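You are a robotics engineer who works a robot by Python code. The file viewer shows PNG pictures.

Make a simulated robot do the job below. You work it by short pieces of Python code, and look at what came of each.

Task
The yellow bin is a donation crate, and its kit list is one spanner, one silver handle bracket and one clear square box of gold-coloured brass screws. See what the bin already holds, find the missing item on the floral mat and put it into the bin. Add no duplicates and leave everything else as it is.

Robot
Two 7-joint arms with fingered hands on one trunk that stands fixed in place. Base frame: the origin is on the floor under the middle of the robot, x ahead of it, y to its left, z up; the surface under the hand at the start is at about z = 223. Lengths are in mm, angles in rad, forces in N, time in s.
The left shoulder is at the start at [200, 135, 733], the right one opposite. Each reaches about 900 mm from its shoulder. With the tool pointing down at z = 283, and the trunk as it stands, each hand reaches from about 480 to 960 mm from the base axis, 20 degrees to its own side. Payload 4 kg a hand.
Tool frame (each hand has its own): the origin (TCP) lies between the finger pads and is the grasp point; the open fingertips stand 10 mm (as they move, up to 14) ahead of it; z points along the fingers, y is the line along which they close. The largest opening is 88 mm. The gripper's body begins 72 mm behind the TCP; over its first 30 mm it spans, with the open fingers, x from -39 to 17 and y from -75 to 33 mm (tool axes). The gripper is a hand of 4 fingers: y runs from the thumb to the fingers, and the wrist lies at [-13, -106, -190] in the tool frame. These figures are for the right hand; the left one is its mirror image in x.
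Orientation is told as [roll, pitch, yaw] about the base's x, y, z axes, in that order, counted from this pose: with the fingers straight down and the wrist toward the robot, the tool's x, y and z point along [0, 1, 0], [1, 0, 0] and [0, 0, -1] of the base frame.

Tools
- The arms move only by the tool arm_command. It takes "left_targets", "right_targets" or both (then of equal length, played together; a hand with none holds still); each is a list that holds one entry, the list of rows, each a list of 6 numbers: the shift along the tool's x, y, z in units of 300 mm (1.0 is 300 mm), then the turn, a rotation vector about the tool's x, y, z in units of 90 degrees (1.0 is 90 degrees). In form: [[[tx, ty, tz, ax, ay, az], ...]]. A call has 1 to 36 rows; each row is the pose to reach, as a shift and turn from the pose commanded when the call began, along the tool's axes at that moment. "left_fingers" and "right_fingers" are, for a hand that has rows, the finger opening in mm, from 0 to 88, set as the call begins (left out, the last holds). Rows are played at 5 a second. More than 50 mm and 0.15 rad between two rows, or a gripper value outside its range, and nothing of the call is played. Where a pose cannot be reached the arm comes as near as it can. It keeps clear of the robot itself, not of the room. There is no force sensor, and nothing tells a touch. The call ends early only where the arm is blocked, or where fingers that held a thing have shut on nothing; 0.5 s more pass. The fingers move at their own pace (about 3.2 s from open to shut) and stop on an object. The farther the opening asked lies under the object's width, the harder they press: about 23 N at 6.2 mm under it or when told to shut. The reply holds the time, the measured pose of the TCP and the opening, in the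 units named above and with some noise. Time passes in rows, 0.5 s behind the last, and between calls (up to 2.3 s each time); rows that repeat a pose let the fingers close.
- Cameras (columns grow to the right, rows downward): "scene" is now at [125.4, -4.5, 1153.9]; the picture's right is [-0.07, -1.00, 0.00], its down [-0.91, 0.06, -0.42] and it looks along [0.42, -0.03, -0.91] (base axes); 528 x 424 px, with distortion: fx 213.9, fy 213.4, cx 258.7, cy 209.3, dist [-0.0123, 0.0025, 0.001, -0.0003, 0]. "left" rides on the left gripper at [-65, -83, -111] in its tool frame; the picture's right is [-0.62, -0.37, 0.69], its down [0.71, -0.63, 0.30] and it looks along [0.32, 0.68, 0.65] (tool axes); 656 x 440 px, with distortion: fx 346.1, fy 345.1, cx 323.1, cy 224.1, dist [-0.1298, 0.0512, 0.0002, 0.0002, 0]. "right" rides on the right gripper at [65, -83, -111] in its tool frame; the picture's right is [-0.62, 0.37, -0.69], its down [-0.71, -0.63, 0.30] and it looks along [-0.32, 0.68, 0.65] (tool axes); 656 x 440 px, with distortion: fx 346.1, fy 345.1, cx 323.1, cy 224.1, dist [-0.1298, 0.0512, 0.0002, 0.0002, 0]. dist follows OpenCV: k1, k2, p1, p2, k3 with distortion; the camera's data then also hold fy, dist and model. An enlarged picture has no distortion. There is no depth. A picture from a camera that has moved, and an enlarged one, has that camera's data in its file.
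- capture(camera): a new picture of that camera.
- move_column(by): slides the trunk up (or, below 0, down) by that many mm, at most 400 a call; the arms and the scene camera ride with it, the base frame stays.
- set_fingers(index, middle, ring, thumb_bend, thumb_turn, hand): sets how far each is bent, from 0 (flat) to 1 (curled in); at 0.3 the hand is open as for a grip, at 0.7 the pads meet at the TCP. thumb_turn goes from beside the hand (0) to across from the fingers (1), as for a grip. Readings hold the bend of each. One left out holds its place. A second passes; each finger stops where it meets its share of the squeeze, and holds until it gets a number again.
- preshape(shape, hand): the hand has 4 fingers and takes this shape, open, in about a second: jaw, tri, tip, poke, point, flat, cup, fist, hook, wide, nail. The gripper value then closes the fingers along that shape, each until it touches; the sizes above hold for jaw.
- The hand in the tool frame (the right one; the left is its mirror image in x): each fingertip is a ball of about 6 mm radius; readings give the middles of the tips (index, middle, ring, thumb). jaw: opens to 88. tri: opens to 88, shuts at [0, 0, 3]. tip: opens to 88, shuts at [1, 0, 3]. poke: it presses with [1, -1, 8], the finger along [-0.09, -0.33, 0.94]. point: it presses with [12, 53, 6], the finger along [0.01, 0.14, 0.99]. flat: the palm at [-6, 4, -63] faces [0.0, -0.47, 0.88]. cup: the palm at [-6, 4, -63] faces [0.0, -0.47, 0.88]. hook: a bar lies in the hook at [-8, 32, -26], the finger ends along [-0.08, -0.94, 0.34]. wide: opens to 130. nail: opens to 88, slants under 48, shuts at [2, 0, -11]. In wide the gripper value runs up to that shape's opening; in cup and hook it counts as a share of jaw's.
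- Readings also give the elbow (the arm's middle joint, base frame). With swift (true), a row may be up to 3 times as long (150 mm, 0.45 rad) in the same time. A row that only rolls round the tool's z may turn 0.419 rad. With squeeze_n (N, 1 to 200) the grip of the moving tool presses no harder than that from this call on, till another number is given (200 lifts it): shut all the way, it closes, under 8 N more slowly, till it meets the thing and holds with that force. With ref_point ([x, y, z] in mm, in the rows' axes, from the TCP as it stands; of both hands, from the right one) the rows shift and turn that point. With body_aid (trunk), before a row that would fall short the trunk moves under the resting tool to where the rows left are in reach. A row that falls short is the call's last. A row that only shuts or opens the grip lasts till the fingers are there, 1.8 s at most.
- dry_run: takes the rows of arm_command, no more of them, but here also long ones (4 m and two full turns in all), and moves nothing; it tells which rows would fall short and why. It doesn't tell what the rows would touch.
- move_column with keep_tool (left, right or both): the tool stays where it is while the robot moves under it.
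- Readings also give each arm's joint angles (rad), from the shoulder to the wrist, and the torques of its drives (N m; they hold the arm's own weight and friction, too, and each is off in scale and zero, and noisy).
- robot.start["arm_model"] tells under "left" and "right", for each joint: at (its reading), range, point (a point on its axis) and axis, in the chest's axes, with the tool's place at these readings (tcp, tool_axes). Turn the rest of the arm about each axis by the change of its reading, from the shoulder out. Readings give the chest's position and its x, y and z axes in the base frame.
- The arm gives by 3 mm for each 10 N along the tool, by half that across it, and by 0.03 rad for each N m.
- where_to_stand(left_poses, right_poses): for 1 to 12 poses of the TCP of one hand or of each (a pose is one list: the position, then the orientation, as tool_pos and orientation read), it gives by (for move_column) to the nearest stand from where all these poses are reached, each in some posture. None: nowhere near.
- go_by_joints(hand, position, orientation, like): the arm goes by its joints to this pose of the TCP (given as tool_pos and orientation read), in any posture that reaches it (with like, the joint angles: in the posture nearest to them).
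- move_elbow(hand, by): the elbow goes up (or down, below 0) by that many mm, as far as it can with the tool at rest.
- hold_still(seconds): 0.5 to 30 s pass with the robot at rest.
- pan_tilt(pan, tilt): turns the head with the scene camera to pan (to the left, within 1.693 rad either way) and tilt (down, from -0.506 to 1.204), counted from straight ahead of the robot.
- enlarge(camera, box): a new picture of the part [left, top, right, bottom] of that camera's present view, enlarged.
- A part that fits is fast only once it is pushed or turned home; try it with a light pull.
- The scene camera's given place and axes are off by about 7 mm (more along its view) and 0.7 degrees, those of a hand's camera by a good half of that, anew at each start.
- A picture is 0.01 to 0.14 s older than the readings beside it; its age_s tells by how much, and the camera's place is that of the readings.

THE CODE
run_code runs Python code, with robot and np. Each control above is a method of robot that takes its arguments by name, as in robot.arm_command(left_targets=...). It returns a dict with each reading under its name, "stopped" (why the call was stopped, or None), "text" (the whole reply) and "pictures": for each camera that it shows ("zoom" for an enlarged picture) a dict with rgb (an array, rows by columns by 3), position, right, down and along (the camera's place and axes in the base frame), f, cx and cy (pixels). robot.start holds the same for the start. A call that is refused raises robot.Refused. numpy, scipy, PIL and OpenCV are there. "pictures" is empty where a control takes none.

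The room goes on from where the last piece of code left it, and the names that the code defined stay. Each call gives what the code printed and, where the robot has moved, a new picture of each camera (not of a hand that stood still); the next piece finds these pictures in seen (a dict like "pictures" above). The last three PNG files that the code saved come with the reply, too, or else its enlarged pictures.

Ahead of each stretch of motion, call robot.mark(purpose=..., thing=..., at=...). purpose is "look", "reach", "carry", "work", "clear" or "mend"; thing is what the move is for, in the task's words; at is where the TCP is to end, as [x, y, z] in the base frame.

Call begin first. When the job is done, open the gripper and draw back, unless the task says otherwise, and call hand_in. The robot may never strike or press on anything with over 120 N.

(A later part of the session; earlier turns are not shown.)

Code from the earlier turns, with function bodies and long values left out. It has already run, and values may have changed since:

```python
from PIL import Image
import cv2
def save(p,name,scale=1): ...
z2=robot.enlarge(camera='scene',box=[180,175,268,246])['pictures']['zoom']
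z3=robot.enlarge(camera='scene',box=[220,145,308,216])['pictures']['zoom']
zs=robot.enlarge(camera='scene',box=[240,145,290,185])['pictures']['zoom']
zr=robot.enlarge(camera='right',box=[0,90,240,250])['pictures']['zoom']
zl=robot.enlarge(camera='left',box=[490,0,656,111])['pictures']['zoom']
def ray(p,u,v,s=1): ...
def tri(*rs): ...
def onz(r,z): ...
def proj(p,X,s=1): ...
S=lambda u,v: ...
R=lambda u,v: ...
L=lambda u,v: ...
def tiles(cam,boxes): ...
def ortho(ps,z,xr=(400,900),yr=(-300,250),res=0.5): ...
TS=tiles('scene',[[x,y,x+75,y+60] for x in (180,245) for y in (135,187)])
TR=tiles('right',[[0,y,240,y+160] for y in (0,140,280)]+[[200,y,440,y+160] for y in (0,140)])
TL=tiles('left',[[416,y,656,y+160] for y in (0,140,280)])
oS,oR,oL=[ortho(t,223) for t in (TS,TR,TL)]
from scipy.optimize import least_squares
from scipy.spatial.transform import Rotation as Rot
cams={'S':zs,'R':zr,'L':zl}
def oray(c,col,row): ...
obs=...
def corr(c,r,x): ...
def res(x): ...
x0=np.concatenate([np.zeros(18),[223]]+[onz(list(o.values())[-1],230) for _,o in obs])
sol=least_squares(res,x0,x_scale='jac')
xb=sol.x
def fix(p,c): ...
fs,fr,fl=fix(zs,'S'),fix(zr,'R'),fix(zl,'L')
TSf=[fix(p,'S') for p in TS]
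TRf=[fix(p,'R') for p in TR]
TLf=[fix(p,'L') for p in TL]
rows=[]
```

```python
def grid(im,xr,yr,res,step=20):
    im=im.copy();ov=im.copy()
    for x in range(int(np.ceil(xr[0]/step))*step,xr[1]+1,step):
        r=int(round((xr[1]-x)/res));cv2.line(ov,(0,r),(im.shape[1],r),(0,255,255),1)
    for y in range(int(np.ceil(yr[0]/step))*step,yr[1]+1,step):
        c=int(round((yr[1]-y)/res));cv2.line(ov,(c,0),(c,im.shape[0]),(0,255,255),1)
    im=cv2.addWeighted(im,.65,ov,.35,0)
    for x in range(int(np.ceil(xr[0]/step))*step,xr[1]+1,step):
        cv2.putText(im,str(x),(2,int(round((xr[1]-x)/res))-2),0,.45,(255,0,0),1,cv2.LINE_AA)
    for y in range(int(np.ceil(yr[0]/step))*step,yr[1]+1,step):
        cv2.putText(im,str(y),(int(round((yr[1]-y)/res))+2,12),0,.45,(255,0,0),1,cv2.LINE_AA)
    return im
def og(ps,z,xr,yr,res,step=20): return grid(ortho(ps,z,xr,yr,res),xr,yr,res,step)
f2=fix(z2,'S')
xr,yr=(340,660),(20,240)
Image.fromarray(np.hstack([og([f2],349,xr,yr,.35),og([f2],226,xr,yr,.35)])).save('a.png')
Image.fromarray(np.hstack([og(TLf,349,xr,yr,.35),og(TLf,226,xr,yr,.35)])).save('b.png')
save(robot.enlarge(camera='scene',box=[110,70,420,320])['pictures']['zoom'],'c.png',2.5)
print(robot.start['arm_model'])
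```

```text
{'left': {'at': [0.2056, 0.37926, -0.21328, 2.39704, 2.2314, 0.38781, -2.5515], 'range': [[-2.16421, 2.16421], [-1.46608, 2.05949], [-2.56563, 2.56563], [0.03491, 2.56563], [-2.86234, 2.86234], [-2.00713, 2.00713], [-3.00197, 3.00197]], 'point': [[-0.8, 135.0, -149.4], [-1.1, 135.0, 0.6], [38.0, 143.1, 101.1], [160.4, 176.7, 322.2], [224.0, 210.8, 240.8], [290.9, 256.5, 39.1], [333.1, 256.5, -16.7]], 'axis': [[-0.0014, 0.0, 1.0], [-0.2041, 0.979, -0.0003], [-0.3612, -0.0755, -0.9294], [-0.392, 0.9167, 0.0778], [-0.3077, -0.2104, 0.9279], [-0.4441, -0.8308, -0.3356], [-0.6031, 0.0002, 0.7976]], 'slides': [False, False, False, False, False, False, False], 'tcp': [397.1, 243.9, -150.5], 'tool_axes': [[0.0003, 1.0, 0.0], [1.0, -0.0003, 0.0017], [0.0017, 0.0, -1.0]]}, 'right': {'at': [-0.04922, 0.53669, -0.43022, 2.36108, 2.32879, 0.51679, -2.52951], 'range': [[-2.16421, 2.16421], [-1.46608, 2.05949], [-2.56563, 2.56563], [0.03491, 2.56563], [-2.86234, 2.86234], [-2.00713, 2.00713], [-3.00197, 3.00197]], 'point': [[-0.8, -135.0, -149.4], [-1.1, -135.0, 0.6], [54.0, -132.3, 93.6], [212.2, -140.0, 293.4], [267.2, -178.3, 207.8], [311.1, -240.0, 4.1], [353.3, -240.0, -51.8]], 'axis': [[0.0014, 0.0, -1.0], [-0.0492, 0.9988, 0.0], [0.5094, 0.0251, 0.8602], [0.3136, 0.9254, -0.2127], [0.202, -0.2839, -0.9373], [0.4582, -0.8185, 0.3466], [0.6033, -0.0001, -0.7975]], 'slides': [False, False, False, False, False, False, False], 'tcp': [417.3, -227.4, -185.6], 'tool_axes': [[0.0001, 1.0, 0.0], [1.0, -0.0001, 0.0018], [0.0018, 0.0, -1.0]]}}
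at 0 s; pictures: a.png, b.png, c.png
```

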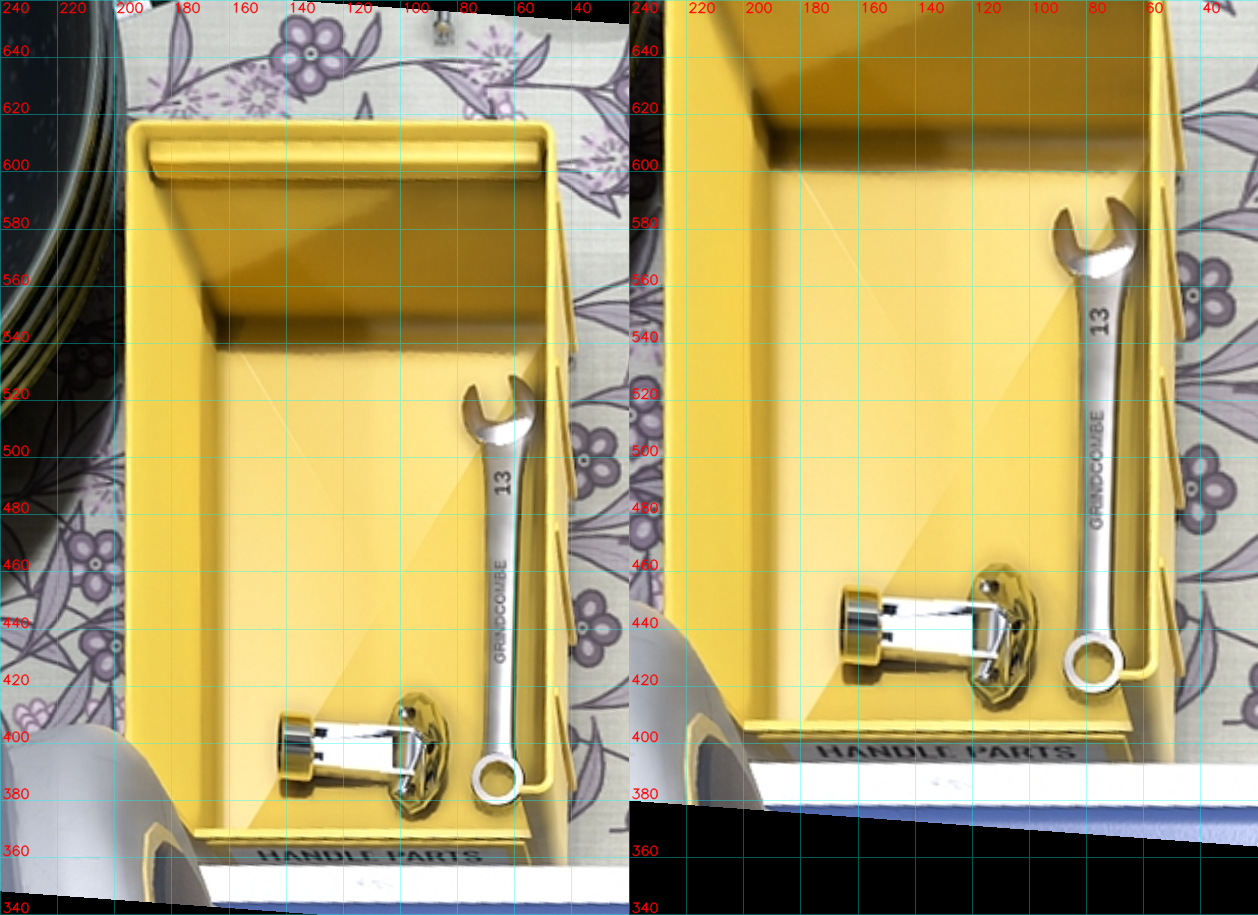

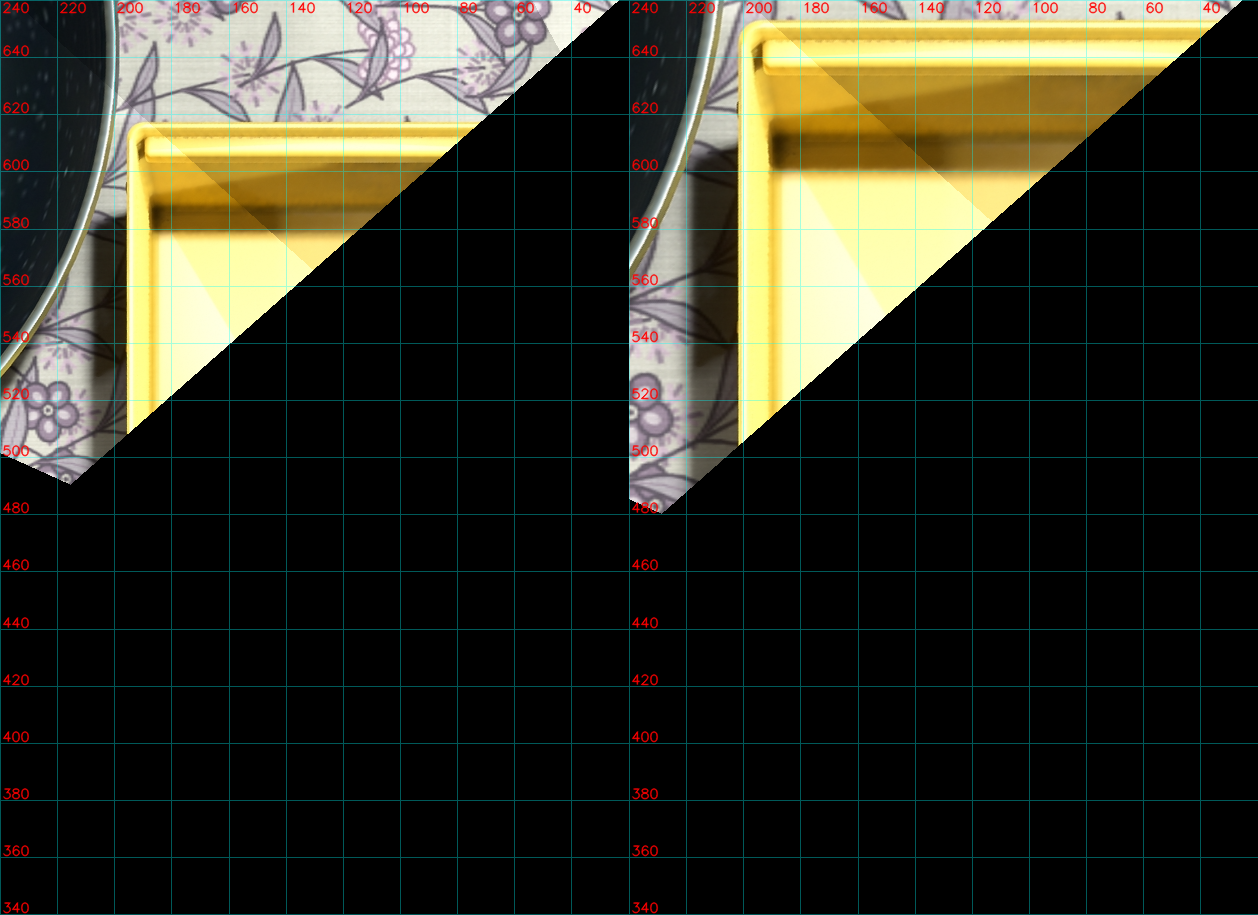

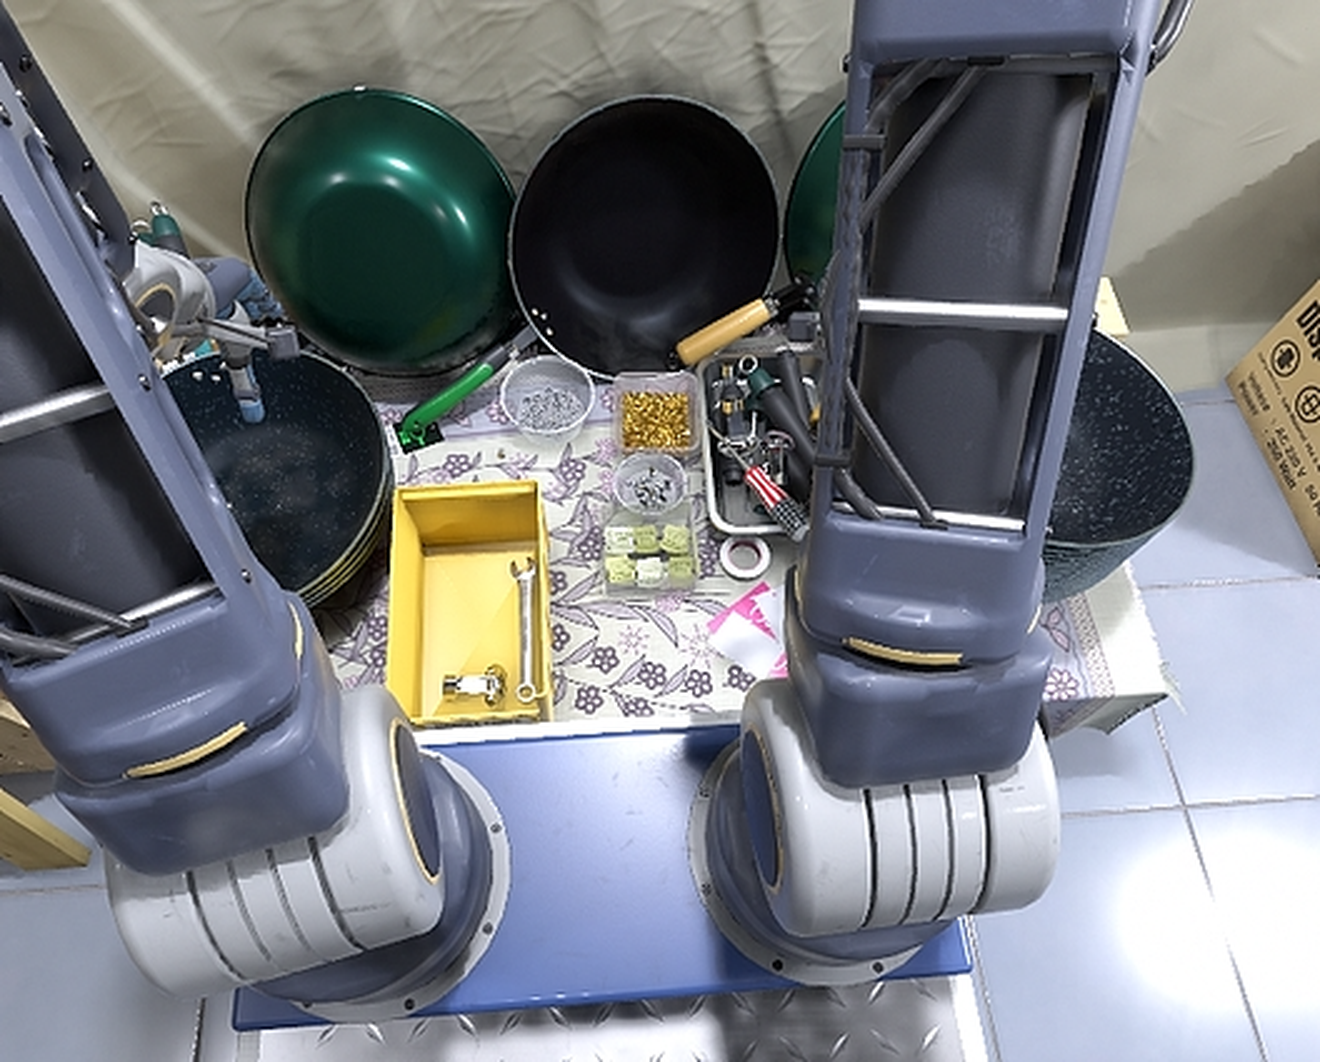

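```python
zh=robot.enlarge(camera='scene',box=[125,115,195,171])['pictures']['zoom'];save(zh,'a.png',2)
print('left cam in zoom',proj(fix(zh,'S'),zl['position'],2), zh['f'])
# fit tub rim circle from S and R
z3f=fix(z3,'S')
ptsS=[(z3f,u,v) for u,v in [(414,455),(620,455),(517,367),(520,545),(443,393),(590,393),(445,520),(592,520)]]+[(fs,u,v) for u,v in [(490,655),(306,800),(665,805),(370,686),(610,697)]]
ptsR=[(fr,u,v) for u,v in [(220,442),(521,660),(290,846),(0,530),(420,497),(465,787),(100,806)]]
def circ_res(q,pts): return [np.linalg.norm((lambda r:(r[0]+r[1]*(q[2]-r[0][2])/r[1][2]))(ray(p,u,v,2))[:2]-q[:2])-q[3] for p,u,v in pts]
s=least_squares(circ_res,[666,-78,246,42],args=(ptsS+ptsR,));print('tub',s.x.round(1),np.round(s.fun,1))
# box rim: rounded rectangle
def rr(q,P):
    c,s_=np.cos(q[3]),np.sin(q[3]);d=P[:2]-q[:2];l=np.abs([c*d[0]+s_*d[1],-s_*d[0]+c*d[1]])-np.array([q[4]/2-q[6],q[5]/2-q[6]])
    return np.linalg.norm(np.maximum(l,0))+min(max(l),0)-q[6]
def hit(r,z): return r[0]+r[1]*(z-r[0][2])/r[1][2]
bp=[(fs,u,v) for u,v in [(400,251),(600,252),(299,330),(300,580),(724,330),(735,580),(400,648),(620,648),(314,265),(703,268),(720,632),(317,630)]]
bp+=[(fr,u,v) for u,v in [(790,220),(960,412),(680,192),(420,293),(380,458),(590,683),(760,692),(970,538),(728,184),(1008,490),(672,718),(327,365)]]
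bp+=[(fl,u,v) for u,v in [(800,324),(1100,43),(721,428),(800,495)]]
s2=least_squares(lambda q:[rr(q,hit(ray(p,u,v,2),q[2])) for p,u,v in bp],[760,-91,257,-.06,115,101,13]);print('box',s2.x.round(3),np.round(s2.fun,1))
print(robot.where_to_stand(left_poses=[[760,-105,240,0,0,0.05],[760,-105,430,0,0,0.05],[525,125,430,0,0,0.1],[525,125,242,0,0,0.1]])['text'])
```

```text
left cam in zoom [787.31603164 542.80088044] 1595.1
tub [666.7 -76.4 246.7  42.3] [-0.1  0.3  0.6 -0.2  0.4  0.9  0.1  0.8 -1.1 -0.4 -0.7  0.  -0.5  0.4
 -0.8 -0.   0.2  0.1  0.8 -0.8]
box [ 7.59626e+02 -9.04490e+01  2.56896e+02 -6.70000e-02  1.15056e+02
  1.04009e+02  1.66160e+01] [-0.2 -0.7 -0.7 -1.  -0.4 -0.5 -0.5 -0.3  0.7 -0.5  0.4 -0.6 -0.   0.1
 -0.   1.2 -0.5  2.   1.4 -0.5  0.6 -0.1  0.1 -0.9 -0.   0.1  0.4  0.5]
by: None
at 0 s; pictures: scene, a.png
```

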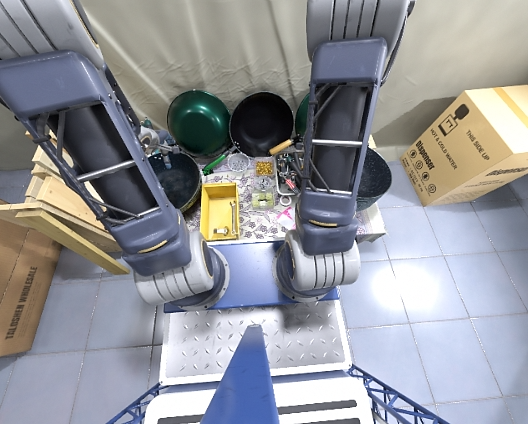

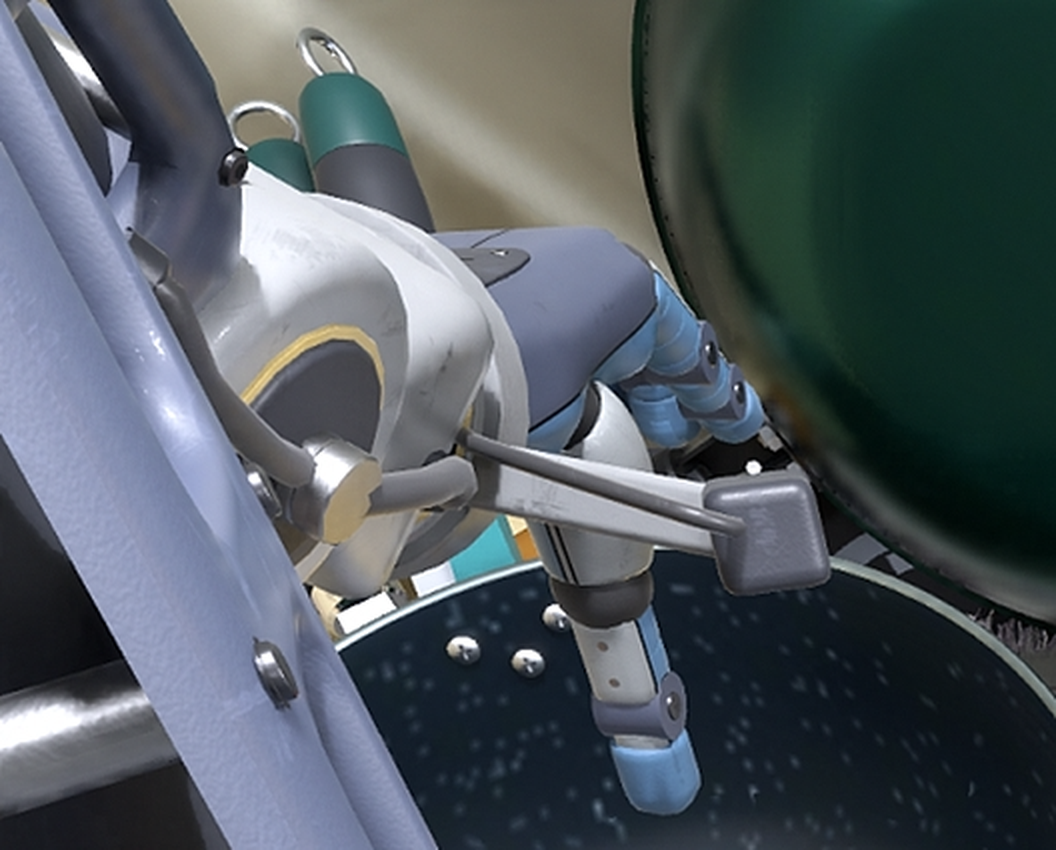

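```python
for h in ('left','right'):
    for p in [[760,-105,240,0,0,0.05],[760,-105,330,0,0,0.05],[700,-20,400,0,0,0.05],[525,125,400,0,0,0.1],[525,125,242,0,0,0.1]]:
        print(h,p,robot.where_to_stand(**{h+'_poses':[p]})['text'])
R0=np.array([[0,1,0],[1,0,0],[0,0,-1.]]).T
def Rof(o): return Rot.from_euler('xyz',o).as_matrix()@R0
def rowsof(p0,o0,poses):
    Ra=Rof(o0);out=[]
    for p,o in poses:
        t=Ra.T@(np.array(p,float)-np.array(p0,float))/300
        w=Rot.from_matrix(Ra.T@Rof(o)).as_rotvec()/(np.pi/2)
        out.append([float(v) for v in np.r_[t,w]])
    return [out]
st=robot.start
for h in ('left','right'):
    poses=[([760,-105,330],[0,0,.05]),([760,-105,240],[0,0,.05]),([750,-90,380],[0,0,.05]),([525,125,400],[0,0,.1]),([525,125,242],[0,0,.1])]
    print(h,robot.dry_run(**{h+'_targets':rowsof(st[h+'_tool_pos'],st[h+'_orientation'],poses)})['text'])
```

```text
left [760, -105, 240, 0, 0, 0.05] by: -100.0
left [760, -105, 330, 0, 0, 0.05] by: 0.0
left [700, -20, 400, 0, 0, 0.05] by: 0.0
left [525, 125, 400, 0, 0, 0.1] by: 100.0
left [525, 125, 242, 0, 0, 0.1] by: 0.0
right [760, -105, 240, 0, 0, 0.05] by: 0.0
right [760, -105, 330, 0, 0, 0.05] by: 0.0
right [700, -20, 400, 0, 0, 0.05] by: 0.0
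right [525, 125, 400, 0, 0, 0.1] by: 0.0
right [525, 125, 242, 0, 0, 0.1] by: 0.0
left left hand would fall short: row 1, 2, 3, 4, 5 (row 1: the arm would meet the other arm; short by 34.0 mm and 0.0 rad; another posture of the arm reaches the last pose; with body_aid the robot looks for a place from which the rows are in reach)
left fingertips at the last pose, as now bent (base frame): [[575.0, 124.0, 241.0], [574.0, 138.0, 240.0], [573.0, 152.0, 243.0], [476.0, 119.0, 241.0]]
right right hand would fall short: row 4, 5 (row 4: the arm would meet the other arm; short by 121.0 mm and 0.017 rad; another posture of the arm reaches the last pose; with body_aid the robot looks for a place from which the rows are in reach)
right fingertips at the last pose, as now bent (base frame): [[574.0, 136.0, 241.0], [576.0, 122.0, 240.0], [577.0, 108.0, 243.0], [476.0, 121.0, 242.0]]
at 0 s; pictures: scene
```

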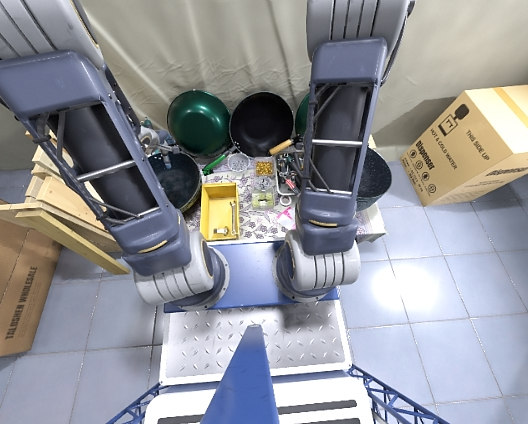

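```python
og_=[-0.18,0,0.08]; ob_=[-0.18,0,0.145]
lp=[([715,-20,440],og_),([758,-112,310],og_),([758,-112,240],og_),([750,-105,330],og_),([700,-60,400],og_),([525,118,400],ob_),([525,118,320],ob_),([525,118,243],ob_),([525,118,420],ob_)]
for dy in (0,-50,-90,-130):
    rp=[(np.array(st['right_tool_pos'])+[0,dy,0],st['right_orientation'])]*len(lp)
    print(dy,robot.dry_run(left_targets=rowsof(st['left_tool_pos'],st['left_orientation'],lp),right_targets=rowsof(st['right_tool_pos'],st['right_orientation'],rp))['text'])
print(Rof(ob_)@np.array([-65,-83,-111])+[525,118,243])
# height of the right pan stack
za=robot.enlarge(camera='scene',box=[330,135,420,225])['pictures']['zoom'];save(za,'a.png',2)
zb=robot.enlarge(camera='right',box=[140,240,440,440])['pictures']['zoom'];save(zb,'b.png',2)
```

```text
0 left hand would fall short: row 2, 3, 4, 6, 7, 8, 9 (row 2: the arm would meet the other arm; short by 19.0 mm and 0.0 rad; the last pose is in reach with the trunk moved by 50.0 mm; with body_aid the robot looks for a place from which the rows are in reach)
left fingertips at the last pose, as now bent (base frame): [[574.0, 119.0, 419.0], [573.0, 133.0, 416.0], [571.0, 147.0, 416.0], [476.0, 110.0, 419.0]]
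right fingertips at the last pose, as now bent (base frame): [[667.0, -222.0, 544.0], [668.0, -236.0, 543.0], [668.0, -250.0, 546.0], [568.0, -227.0, 545.0]]
-50 left hand would fall short: row 6, 7, 8, 9 (row 6: joint 4 at its end (1 is at the shoulder); short by 16.0 mm and 0.0 rad; the last pose is in reach with the trunk moved by 50.0 mm; with body_aid the robot looks for a place from which the rows are in reach)
left fingertips at the last pose, as now bent (base frame): [[574.0, 119.0, 419.0], [573.0, 133.0, 416.0], [571.0, 147.0, 416.0], [476.0, 110.0, 419.0]]
right fingertips at the last pose, as now bent (base frame): [[667.0, -272.0, 544.0], [668.0, -286.0, 543.0], [668.0, -300.0, 546.0], [568.0, -277.0, 545.0]]
-90 left hand would fall short: row 6, 7, 8, 9 (row 6: joint 4 at its end (1 is at the shoulder); short by 16.0 mm and 0.0 rad; the last pose is in reach with the trunk moved by 50.0 mm; with body_aid the robot looks for a place from which the rows are in reach)
left fingertips at the last pose, as now bent (base frame): [[574.0, 119.0, 419.0], [573.0, 133.0, 416.0], [571.0, 147.0, 416.0], [476.0, 110.0, 419.0]]
right fingertips at the last pose, as now bent (base frame): [[667.0, -312.0, 544.0], [668.0, -326.0, 543.0], [668.0, -340.0, 546.0], [568.0, -317.0, 545.0]]
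-130 left hand would fall short: row 6, 7, 8, 9 (row 6: joint 4 at its end (1 is at the shoulder); short by 16.0 mm and 0.0 rad; the last pose is in reach with the trunk moved by 50.0 mm; with body_aid the robot looks for a place from which the rows are in reach)
left fingertips at the last pose, as now bent (base frame): [[574.0, 119.0, 419.0], [573.0, 133.0, 416.0], [571.0, 147.0, 416.0], [476.0, 110.0, 419.0]]
right fingertips at the last pose, as now bent (base frame): [[667.0, -352.0, 544.0], [668.0, -366.0, 543.0], [668.0, -380.0, 546.0], [568.0, -357.0, 545.0]]
[449.23988317  62.39212499 363.84357217]
at 0 s; pictures: scene, a.png, b.png
```

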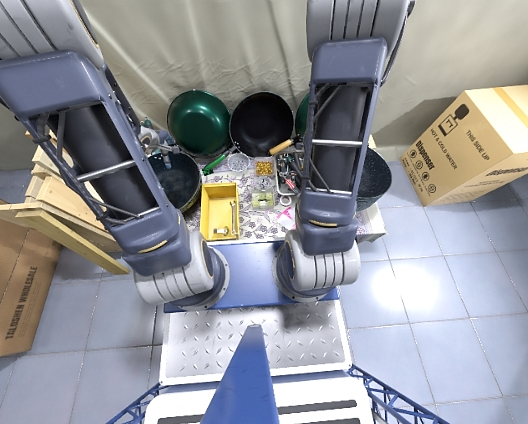

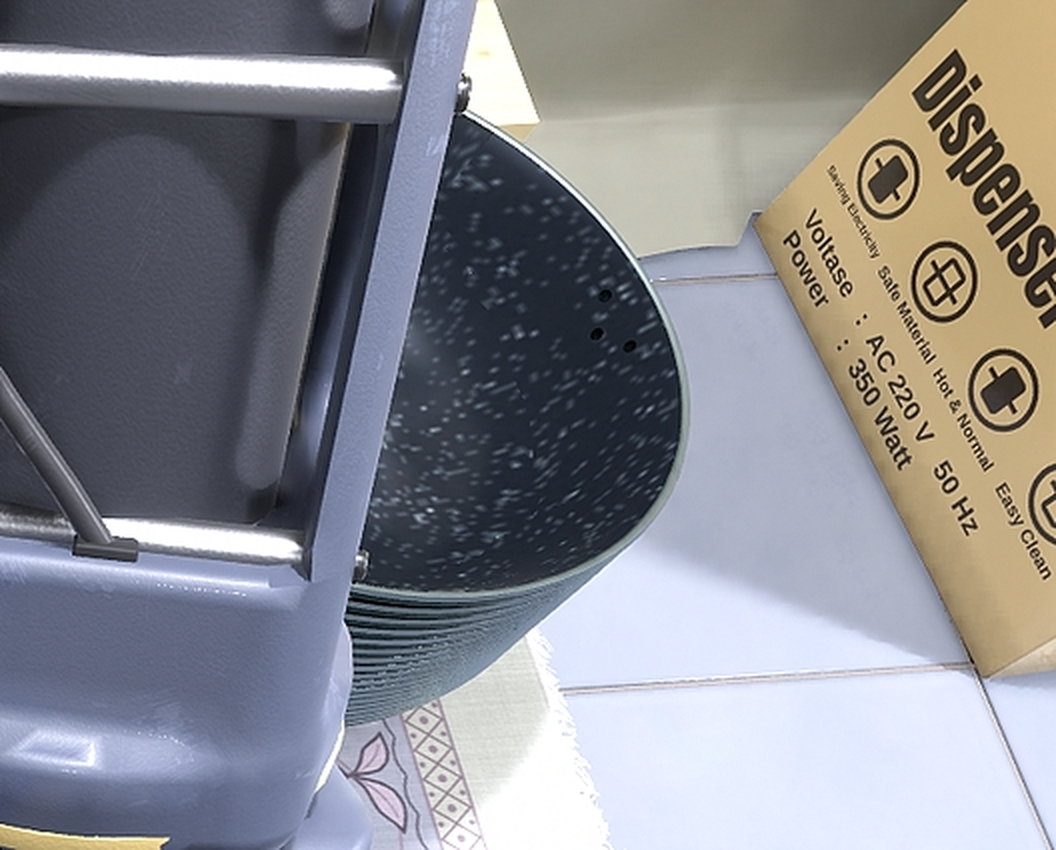

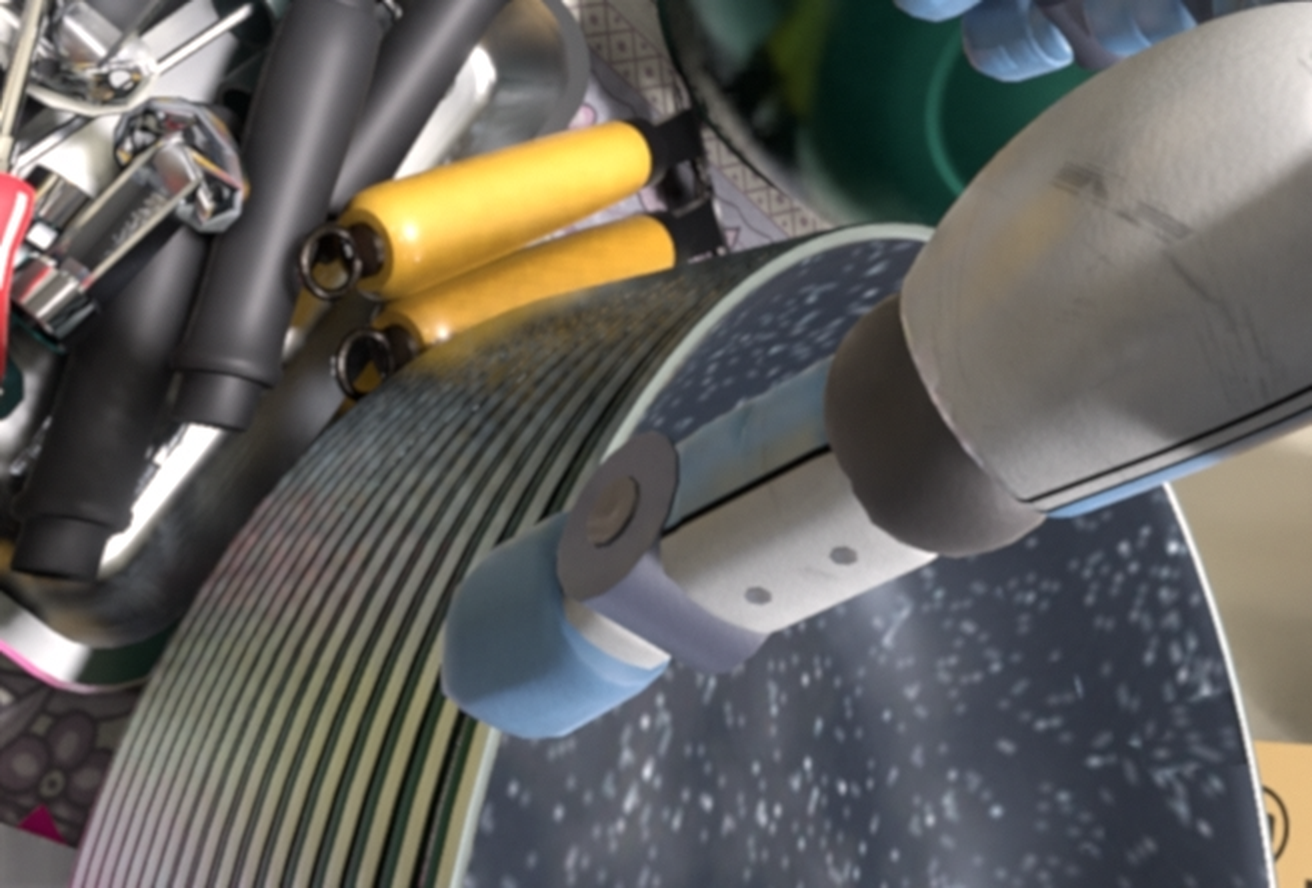

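```python
zaf,zbf=fix(za,'S'),fix(zb,'R')
pp=[(zaf,u,v) for u,v in [(470,113),(600,215),(687,420),(640,530),(500,594),(360,586)]]+[(zbf,u,v) for u,v in [(900,230),(750,280),(640,410),(490,740),(460,880),(1170,490),(1240,710),(1268,880)]]
s=least_squares(circ_res,[600,-420,450,140],args=(pp,));print('stack',s.x.round(1),np.round(s.fun,1))
robot.mark(purpose='reach',thing='clear square box of brass screws',at=[758,-112,240])
r=robot.move_column(by=60);print(r['text'])
r=robot.preshape(shape='wide',hand='left');print(r['text'])
zh2=robot.enlarge(camera='scene',box=[125,115,195,171])['pictures']['zoom'];save(zh2,'a.png',2)
cl=robot.capture(camera='left')['pictures']['left'];save(cl,'b.png',2)
```

```text
stack [ 647.  -480.9  368.1  156.2] [-11.5  -8.9   6.2   9.7   3.1  -5.7  12.5   6.2  -2.4  -6.   -6.    1.7
  -1.1   2.2]
time: 1.3
left_tool_pos: [599.0, 243.7, 638.6]
left_orientation: [0.001, 0.003, -0.002]
left_grip_width: 87.5
left_shape: jaw
left_bend: [0.3, 0.3, 0.3, 0.3, 0.97]
left_fingertips: [[-5.5, 49.9, 1.9], [8.8, 50.1, 2.9], [23.2, 50.0, -0.3], [0.0, -50.5, 0.4]]
left_joint angles: [0.206, 0.38, -0.213, 2.396, 2.229, 0.387, -2.55]
left_joint torques: [1.09, -9.17, 0.33, -4.21, -0.05, 0.43, 0.11]
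left_elbow: [361.7, 174.7, 1113.7]
right_tool_pos: [620.2, -226.5, 604.9]
right_orientation: [0.0, 0.002, 0.001]
right_grip_width: 87.8
right_shape: jaw
right_bend: [0.3, 0.3, 0.3, 0.3, 0.97]
right_fingertips: [[5.6, 49.6, 2.9], [-8.2, 49.6, 2.7], [-22.8, 50.0, -0.2], [0.4, -50.7, 1.0]]
right_joint angles: [-0.051, 0.539, -0.431, 2.36, 2.33, 0.517, -2.529]
right_joint torques: [2.12, -10.79, -1.13, -1.32, -0.11, 0.27, -0.08]
right_elbow: [414.8, -140.5, 1083.9]
trunk travel left (down, up): [-248.0, 522.0]
chest position: [201.3, 0.9, 792.2]
chest axes: [[1.0, 0.0, -0.0015], [0.0, 1.0, 0.0], [0.0015, 0.0, 1.0]]
head pan, tilt: [-0.07, 1.136]
time: 2.2
left_tool_pos: [599.0, 243.7, 639.1]
left_orientation: [0.001, 0.003, 0.0]
left_grip_width: 127.5
left_shape: wide
left_bend: [0.14, 0.17, 0.14, 0.0, 1.0]
left_fingertips: [[-5.7, 69.3, -11.6], [9.1, 67.6, -9.0], [23.8, 69.3, -13.1], [0.2, -70.3, -12.5]]
left_joint angles: [0.208, 0.38, -0.211, 2.396, 2.229, 0.386, -2.55]
left_joint torques: [0.35, -8.99, 0.03, -4.51, 0.06, 0.55, 0.07]
left_elbow: [359.9, 177.4, 1115.2]
right_tool_pos: [620.1, -226.5, 605.3]
right_orientation: [0.0, 0.002, 0.001]
right_grip_width: 87.8
right_shape: jaw
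right_bend: [0.3, 0.3, 0.3, 0.3, 0.97]
right_fingertips: [[5.6, 49.6, 2.9], [-8.2, 49.6, 2.7], [-22.8, 50.0, -0.2], [0.4, -50.7, 1.0]]
right_joint angles: [-0.051, 0.538, -0.429, 2.361, 2.33, 0.517, -2.529]
right_joint torques: [2.32, -10.75, -1.13, -1.58, -0.01, 0.4, -0.16]
right_elbow: [414.8, -140.5, 1083.9]
trunk travel left (down, up): [-248.0, 522.0]
chest position: [201.3, 0.9, 792.2]
chest axes: [[1.0, 0.0, -0.0014], [0.0, 1.0, 0.0], [0.0014, 0.0, 1.0]]
head pan, tilt: [-0.07, 1.136]
at 2 s; pictures: scene, right, left, a.png, b.png
```

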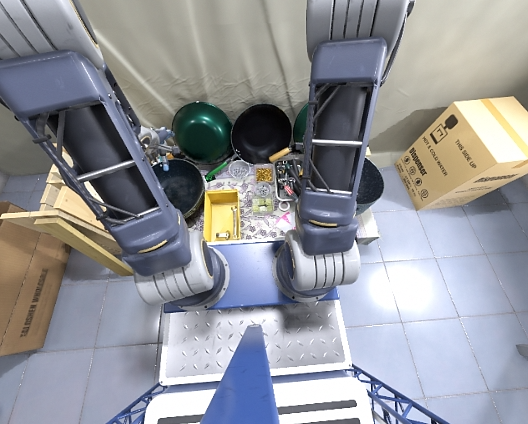

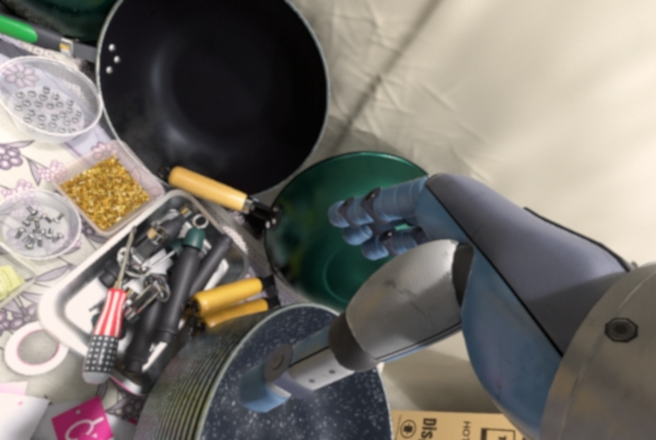

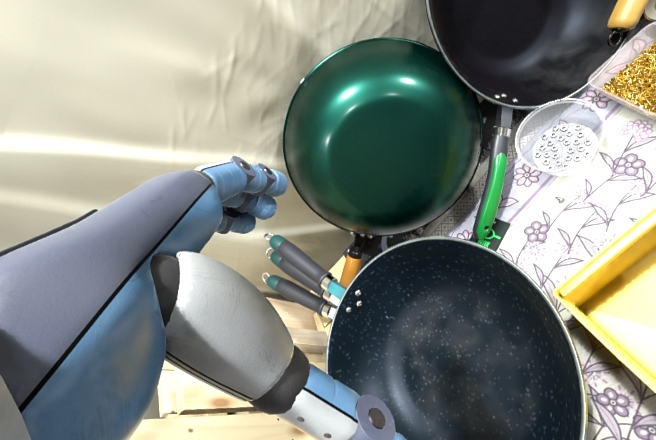

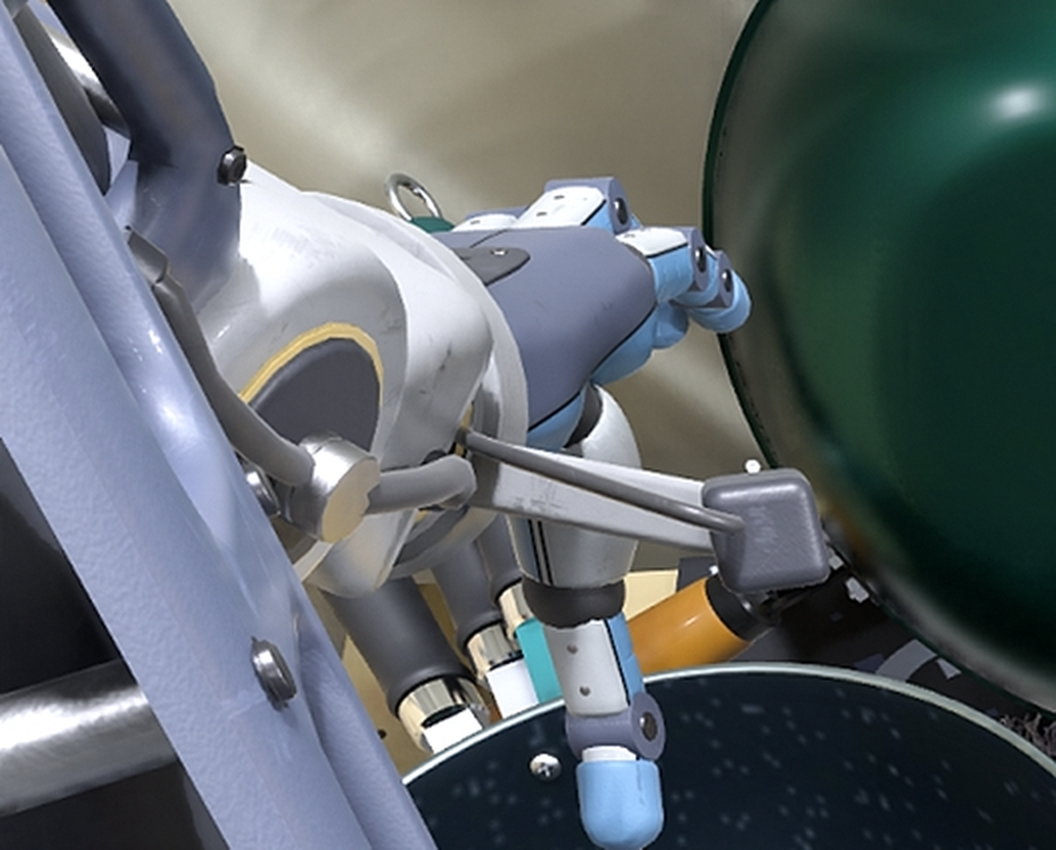

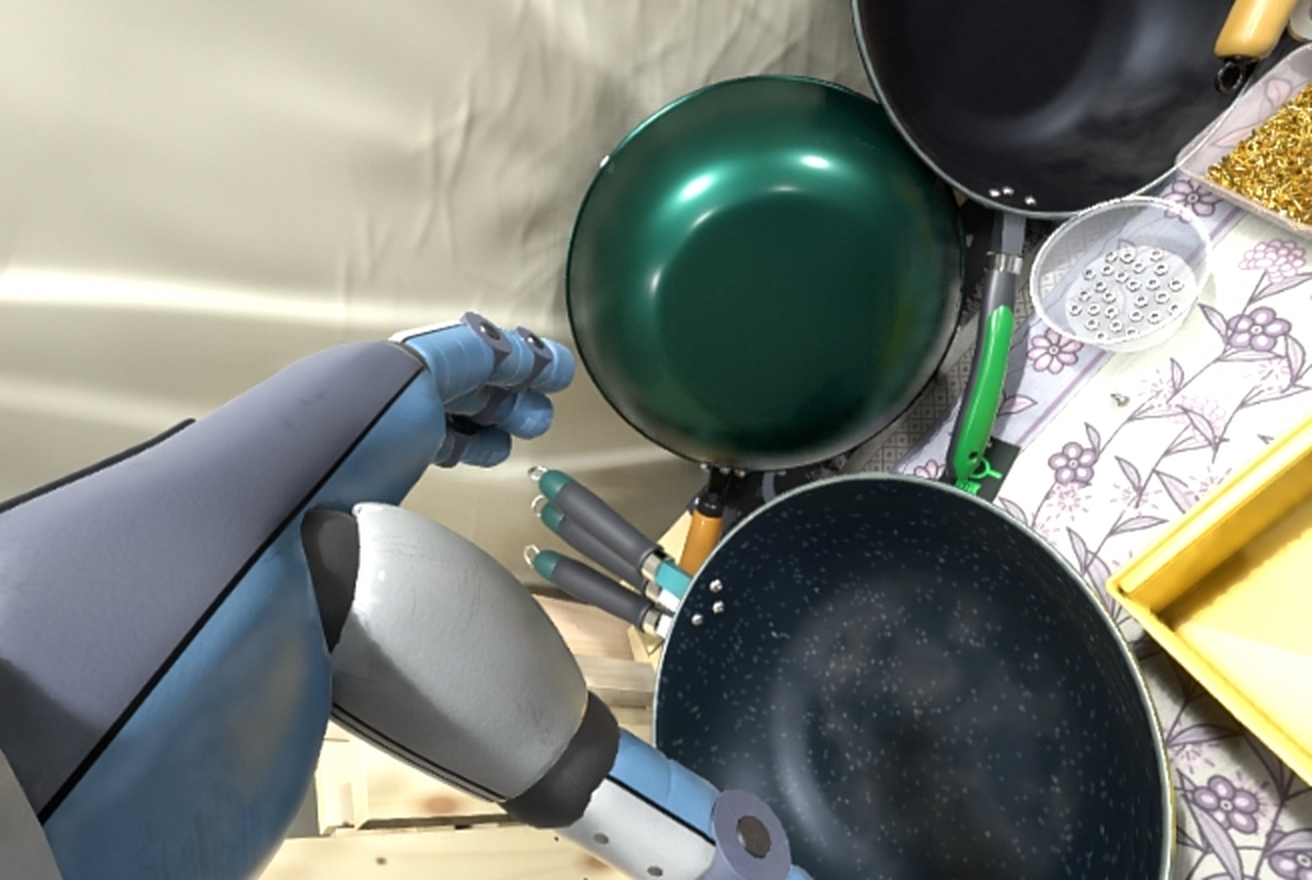

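```python
def totool(r,X,h='left'): return Rof(r[h+'_orientation']).T@(np.array(X)-np.array(r[h+'_tool_pos']))
def tobase(r,X,h='left'): return Rof(r[h+'_orientation'])@np.array(X)+np.array(r[h+'_tool_pos'])
zh2f=fix(zh2,'S');clf=fix(cl,'L')
for nm,a,b in [('PIP',(699,257),(486,330)),('DIP',(726,281),(535,341)),('thIP',(648,721),(752,836))]:
    for A,B in ((zh2f,clf),(zh2f,cl),(zh2,cl)):
        X,e=tri(ray(A,*a,2),ray(B,*b,2));print(nm,totool(r,X).round(1),e)
for t in r['left_fingertips']:
    X=tobase(r,t);print(t,'S fix',proj(zh2f,X,2).round(),'S raw',proj(zh2,X,2).round(),'L fix',proj(clf,X,2).round(),'L raw',proj(cl,X,2).round())
for t in st['left_fingertips']:
    X=tobase(st,t);p=st['pictures']['left'];print(t,'S fix',proj(fix(zh,'S'),X,2).round(),'L fix',proj(fix(p,'L'),X).round(),'L raw',proj(p,X).round())
for t in st['right_fingertips']:
    X=tobase(st,t,'right');p=st['pictures']['right'];print(t,'R fix',proj(fix(p,'R'),X).round(),'R raw',proj(p,X).round())
def draw(p,pts,name,s=2,lines=()):
    im=cv2.resize(np.asarray(p['rgb']).astype(np.uint8),None,fx=s,fy=s,interpolation=cv2.INTER_CUBIC)
    for X in pts:
        uv=proj(p,X,s);d=(np.array(X)-p['position'])@p['along']
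        cv2.circle(im,tuple(int(round(v)) for v in uv),int(6*p['f']*s/d),(255,0,0),1,cv2.LINE_AA)
    for Ls in lines:
        cv2.polylines(im,[proj(p,np.array(Ls),s).T.round().astype(np.int32)],True,(0,255,0),1,cv2.LINE_AA)
    Image.fromarray(im).save(name)
draw(st['pictures']['left'],[tobase(st,t) for t in st['left_fingertips']],'a.png')
draw(st['pictures']['right'],[tobase(st,t,'right') for t in st['right_fingertips']],'b.png')
draw(zh2f,[tobase(r,t) for t in r['left_fingertips']],'c.png')
```

```text
PIP [-10.6  56.7 -42.5] [0.3, 0.3]
PIP [-11.5  54.  -45.2] [0.6, 0.6]
PIP [  8.2  93.9 -25.3] [3.2, 3.2]
DIP [ -9.1  67.9 -24. ] [0.1, 0.1]
DIP [ -9.9  65.4 -26.6] [0.3, 0.3]
DIP [ 12.1 112.    0.3] [4.2, 4.2]
thIP [ -7.5 -57.1 -29.8] [1.1, 1.1]
thIP [ -9.5 -60.4 -34.1] [1.0, 1.0]
thIP [ -9.3 -60.3 -46. ] [8.3, 8.3]
[-5.7, 69.3, -11.6] S fix [731. 318.] S raw [786. 377.] L fix [564. 366.] L raw [567. 366.]
[9.1, 67.6, -9.0] S fix [669. 335.] S raw [724. 394.] L fix [542. 413.] L raw [545. 413.]
[23.8, 69.3, -13.1] S fix [597. 319.] S raw [654. 379.] L fix [499. 443.] L raw [503. 442.]
[0.2, -70.3, -12.5] S fix [641. 828.] S raw [696. 883.] L fix [823. 943.] L raw [818. 922.]
[-5.5, 49.9, 1.9] S fix [737. 423.] L fix [308. 214.] L raw [309. 214.]
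[8.8, 50.1, 2.9] S fix [675. 428.] L fix [293. 234.] L raw [294. 233.]
[23.2, 50.0, -0.3] S fix [606. 422.] L fix [273. 251.] L raw [274. 249.]
[0.0, -50.5, 0.4] S fix [667. 784.] L fix [395. 405.] L raw [394. 398.]
[5.6, 49.6, 2.9] R fix [335. 216.] R raw [338. 213.]
[-8.2, 49.6, 2.7] R fix [350. 233.] R raw [353. 231.]
[-22.8, 50.0, -0.2] R fix [369. 249.] R raw [372. 248.]
[0.4, -50.7, 1.0] R fix [253. 390.] R raw [255. 394.]
at 2 s; pictures: a.png, b.png, c.png
```

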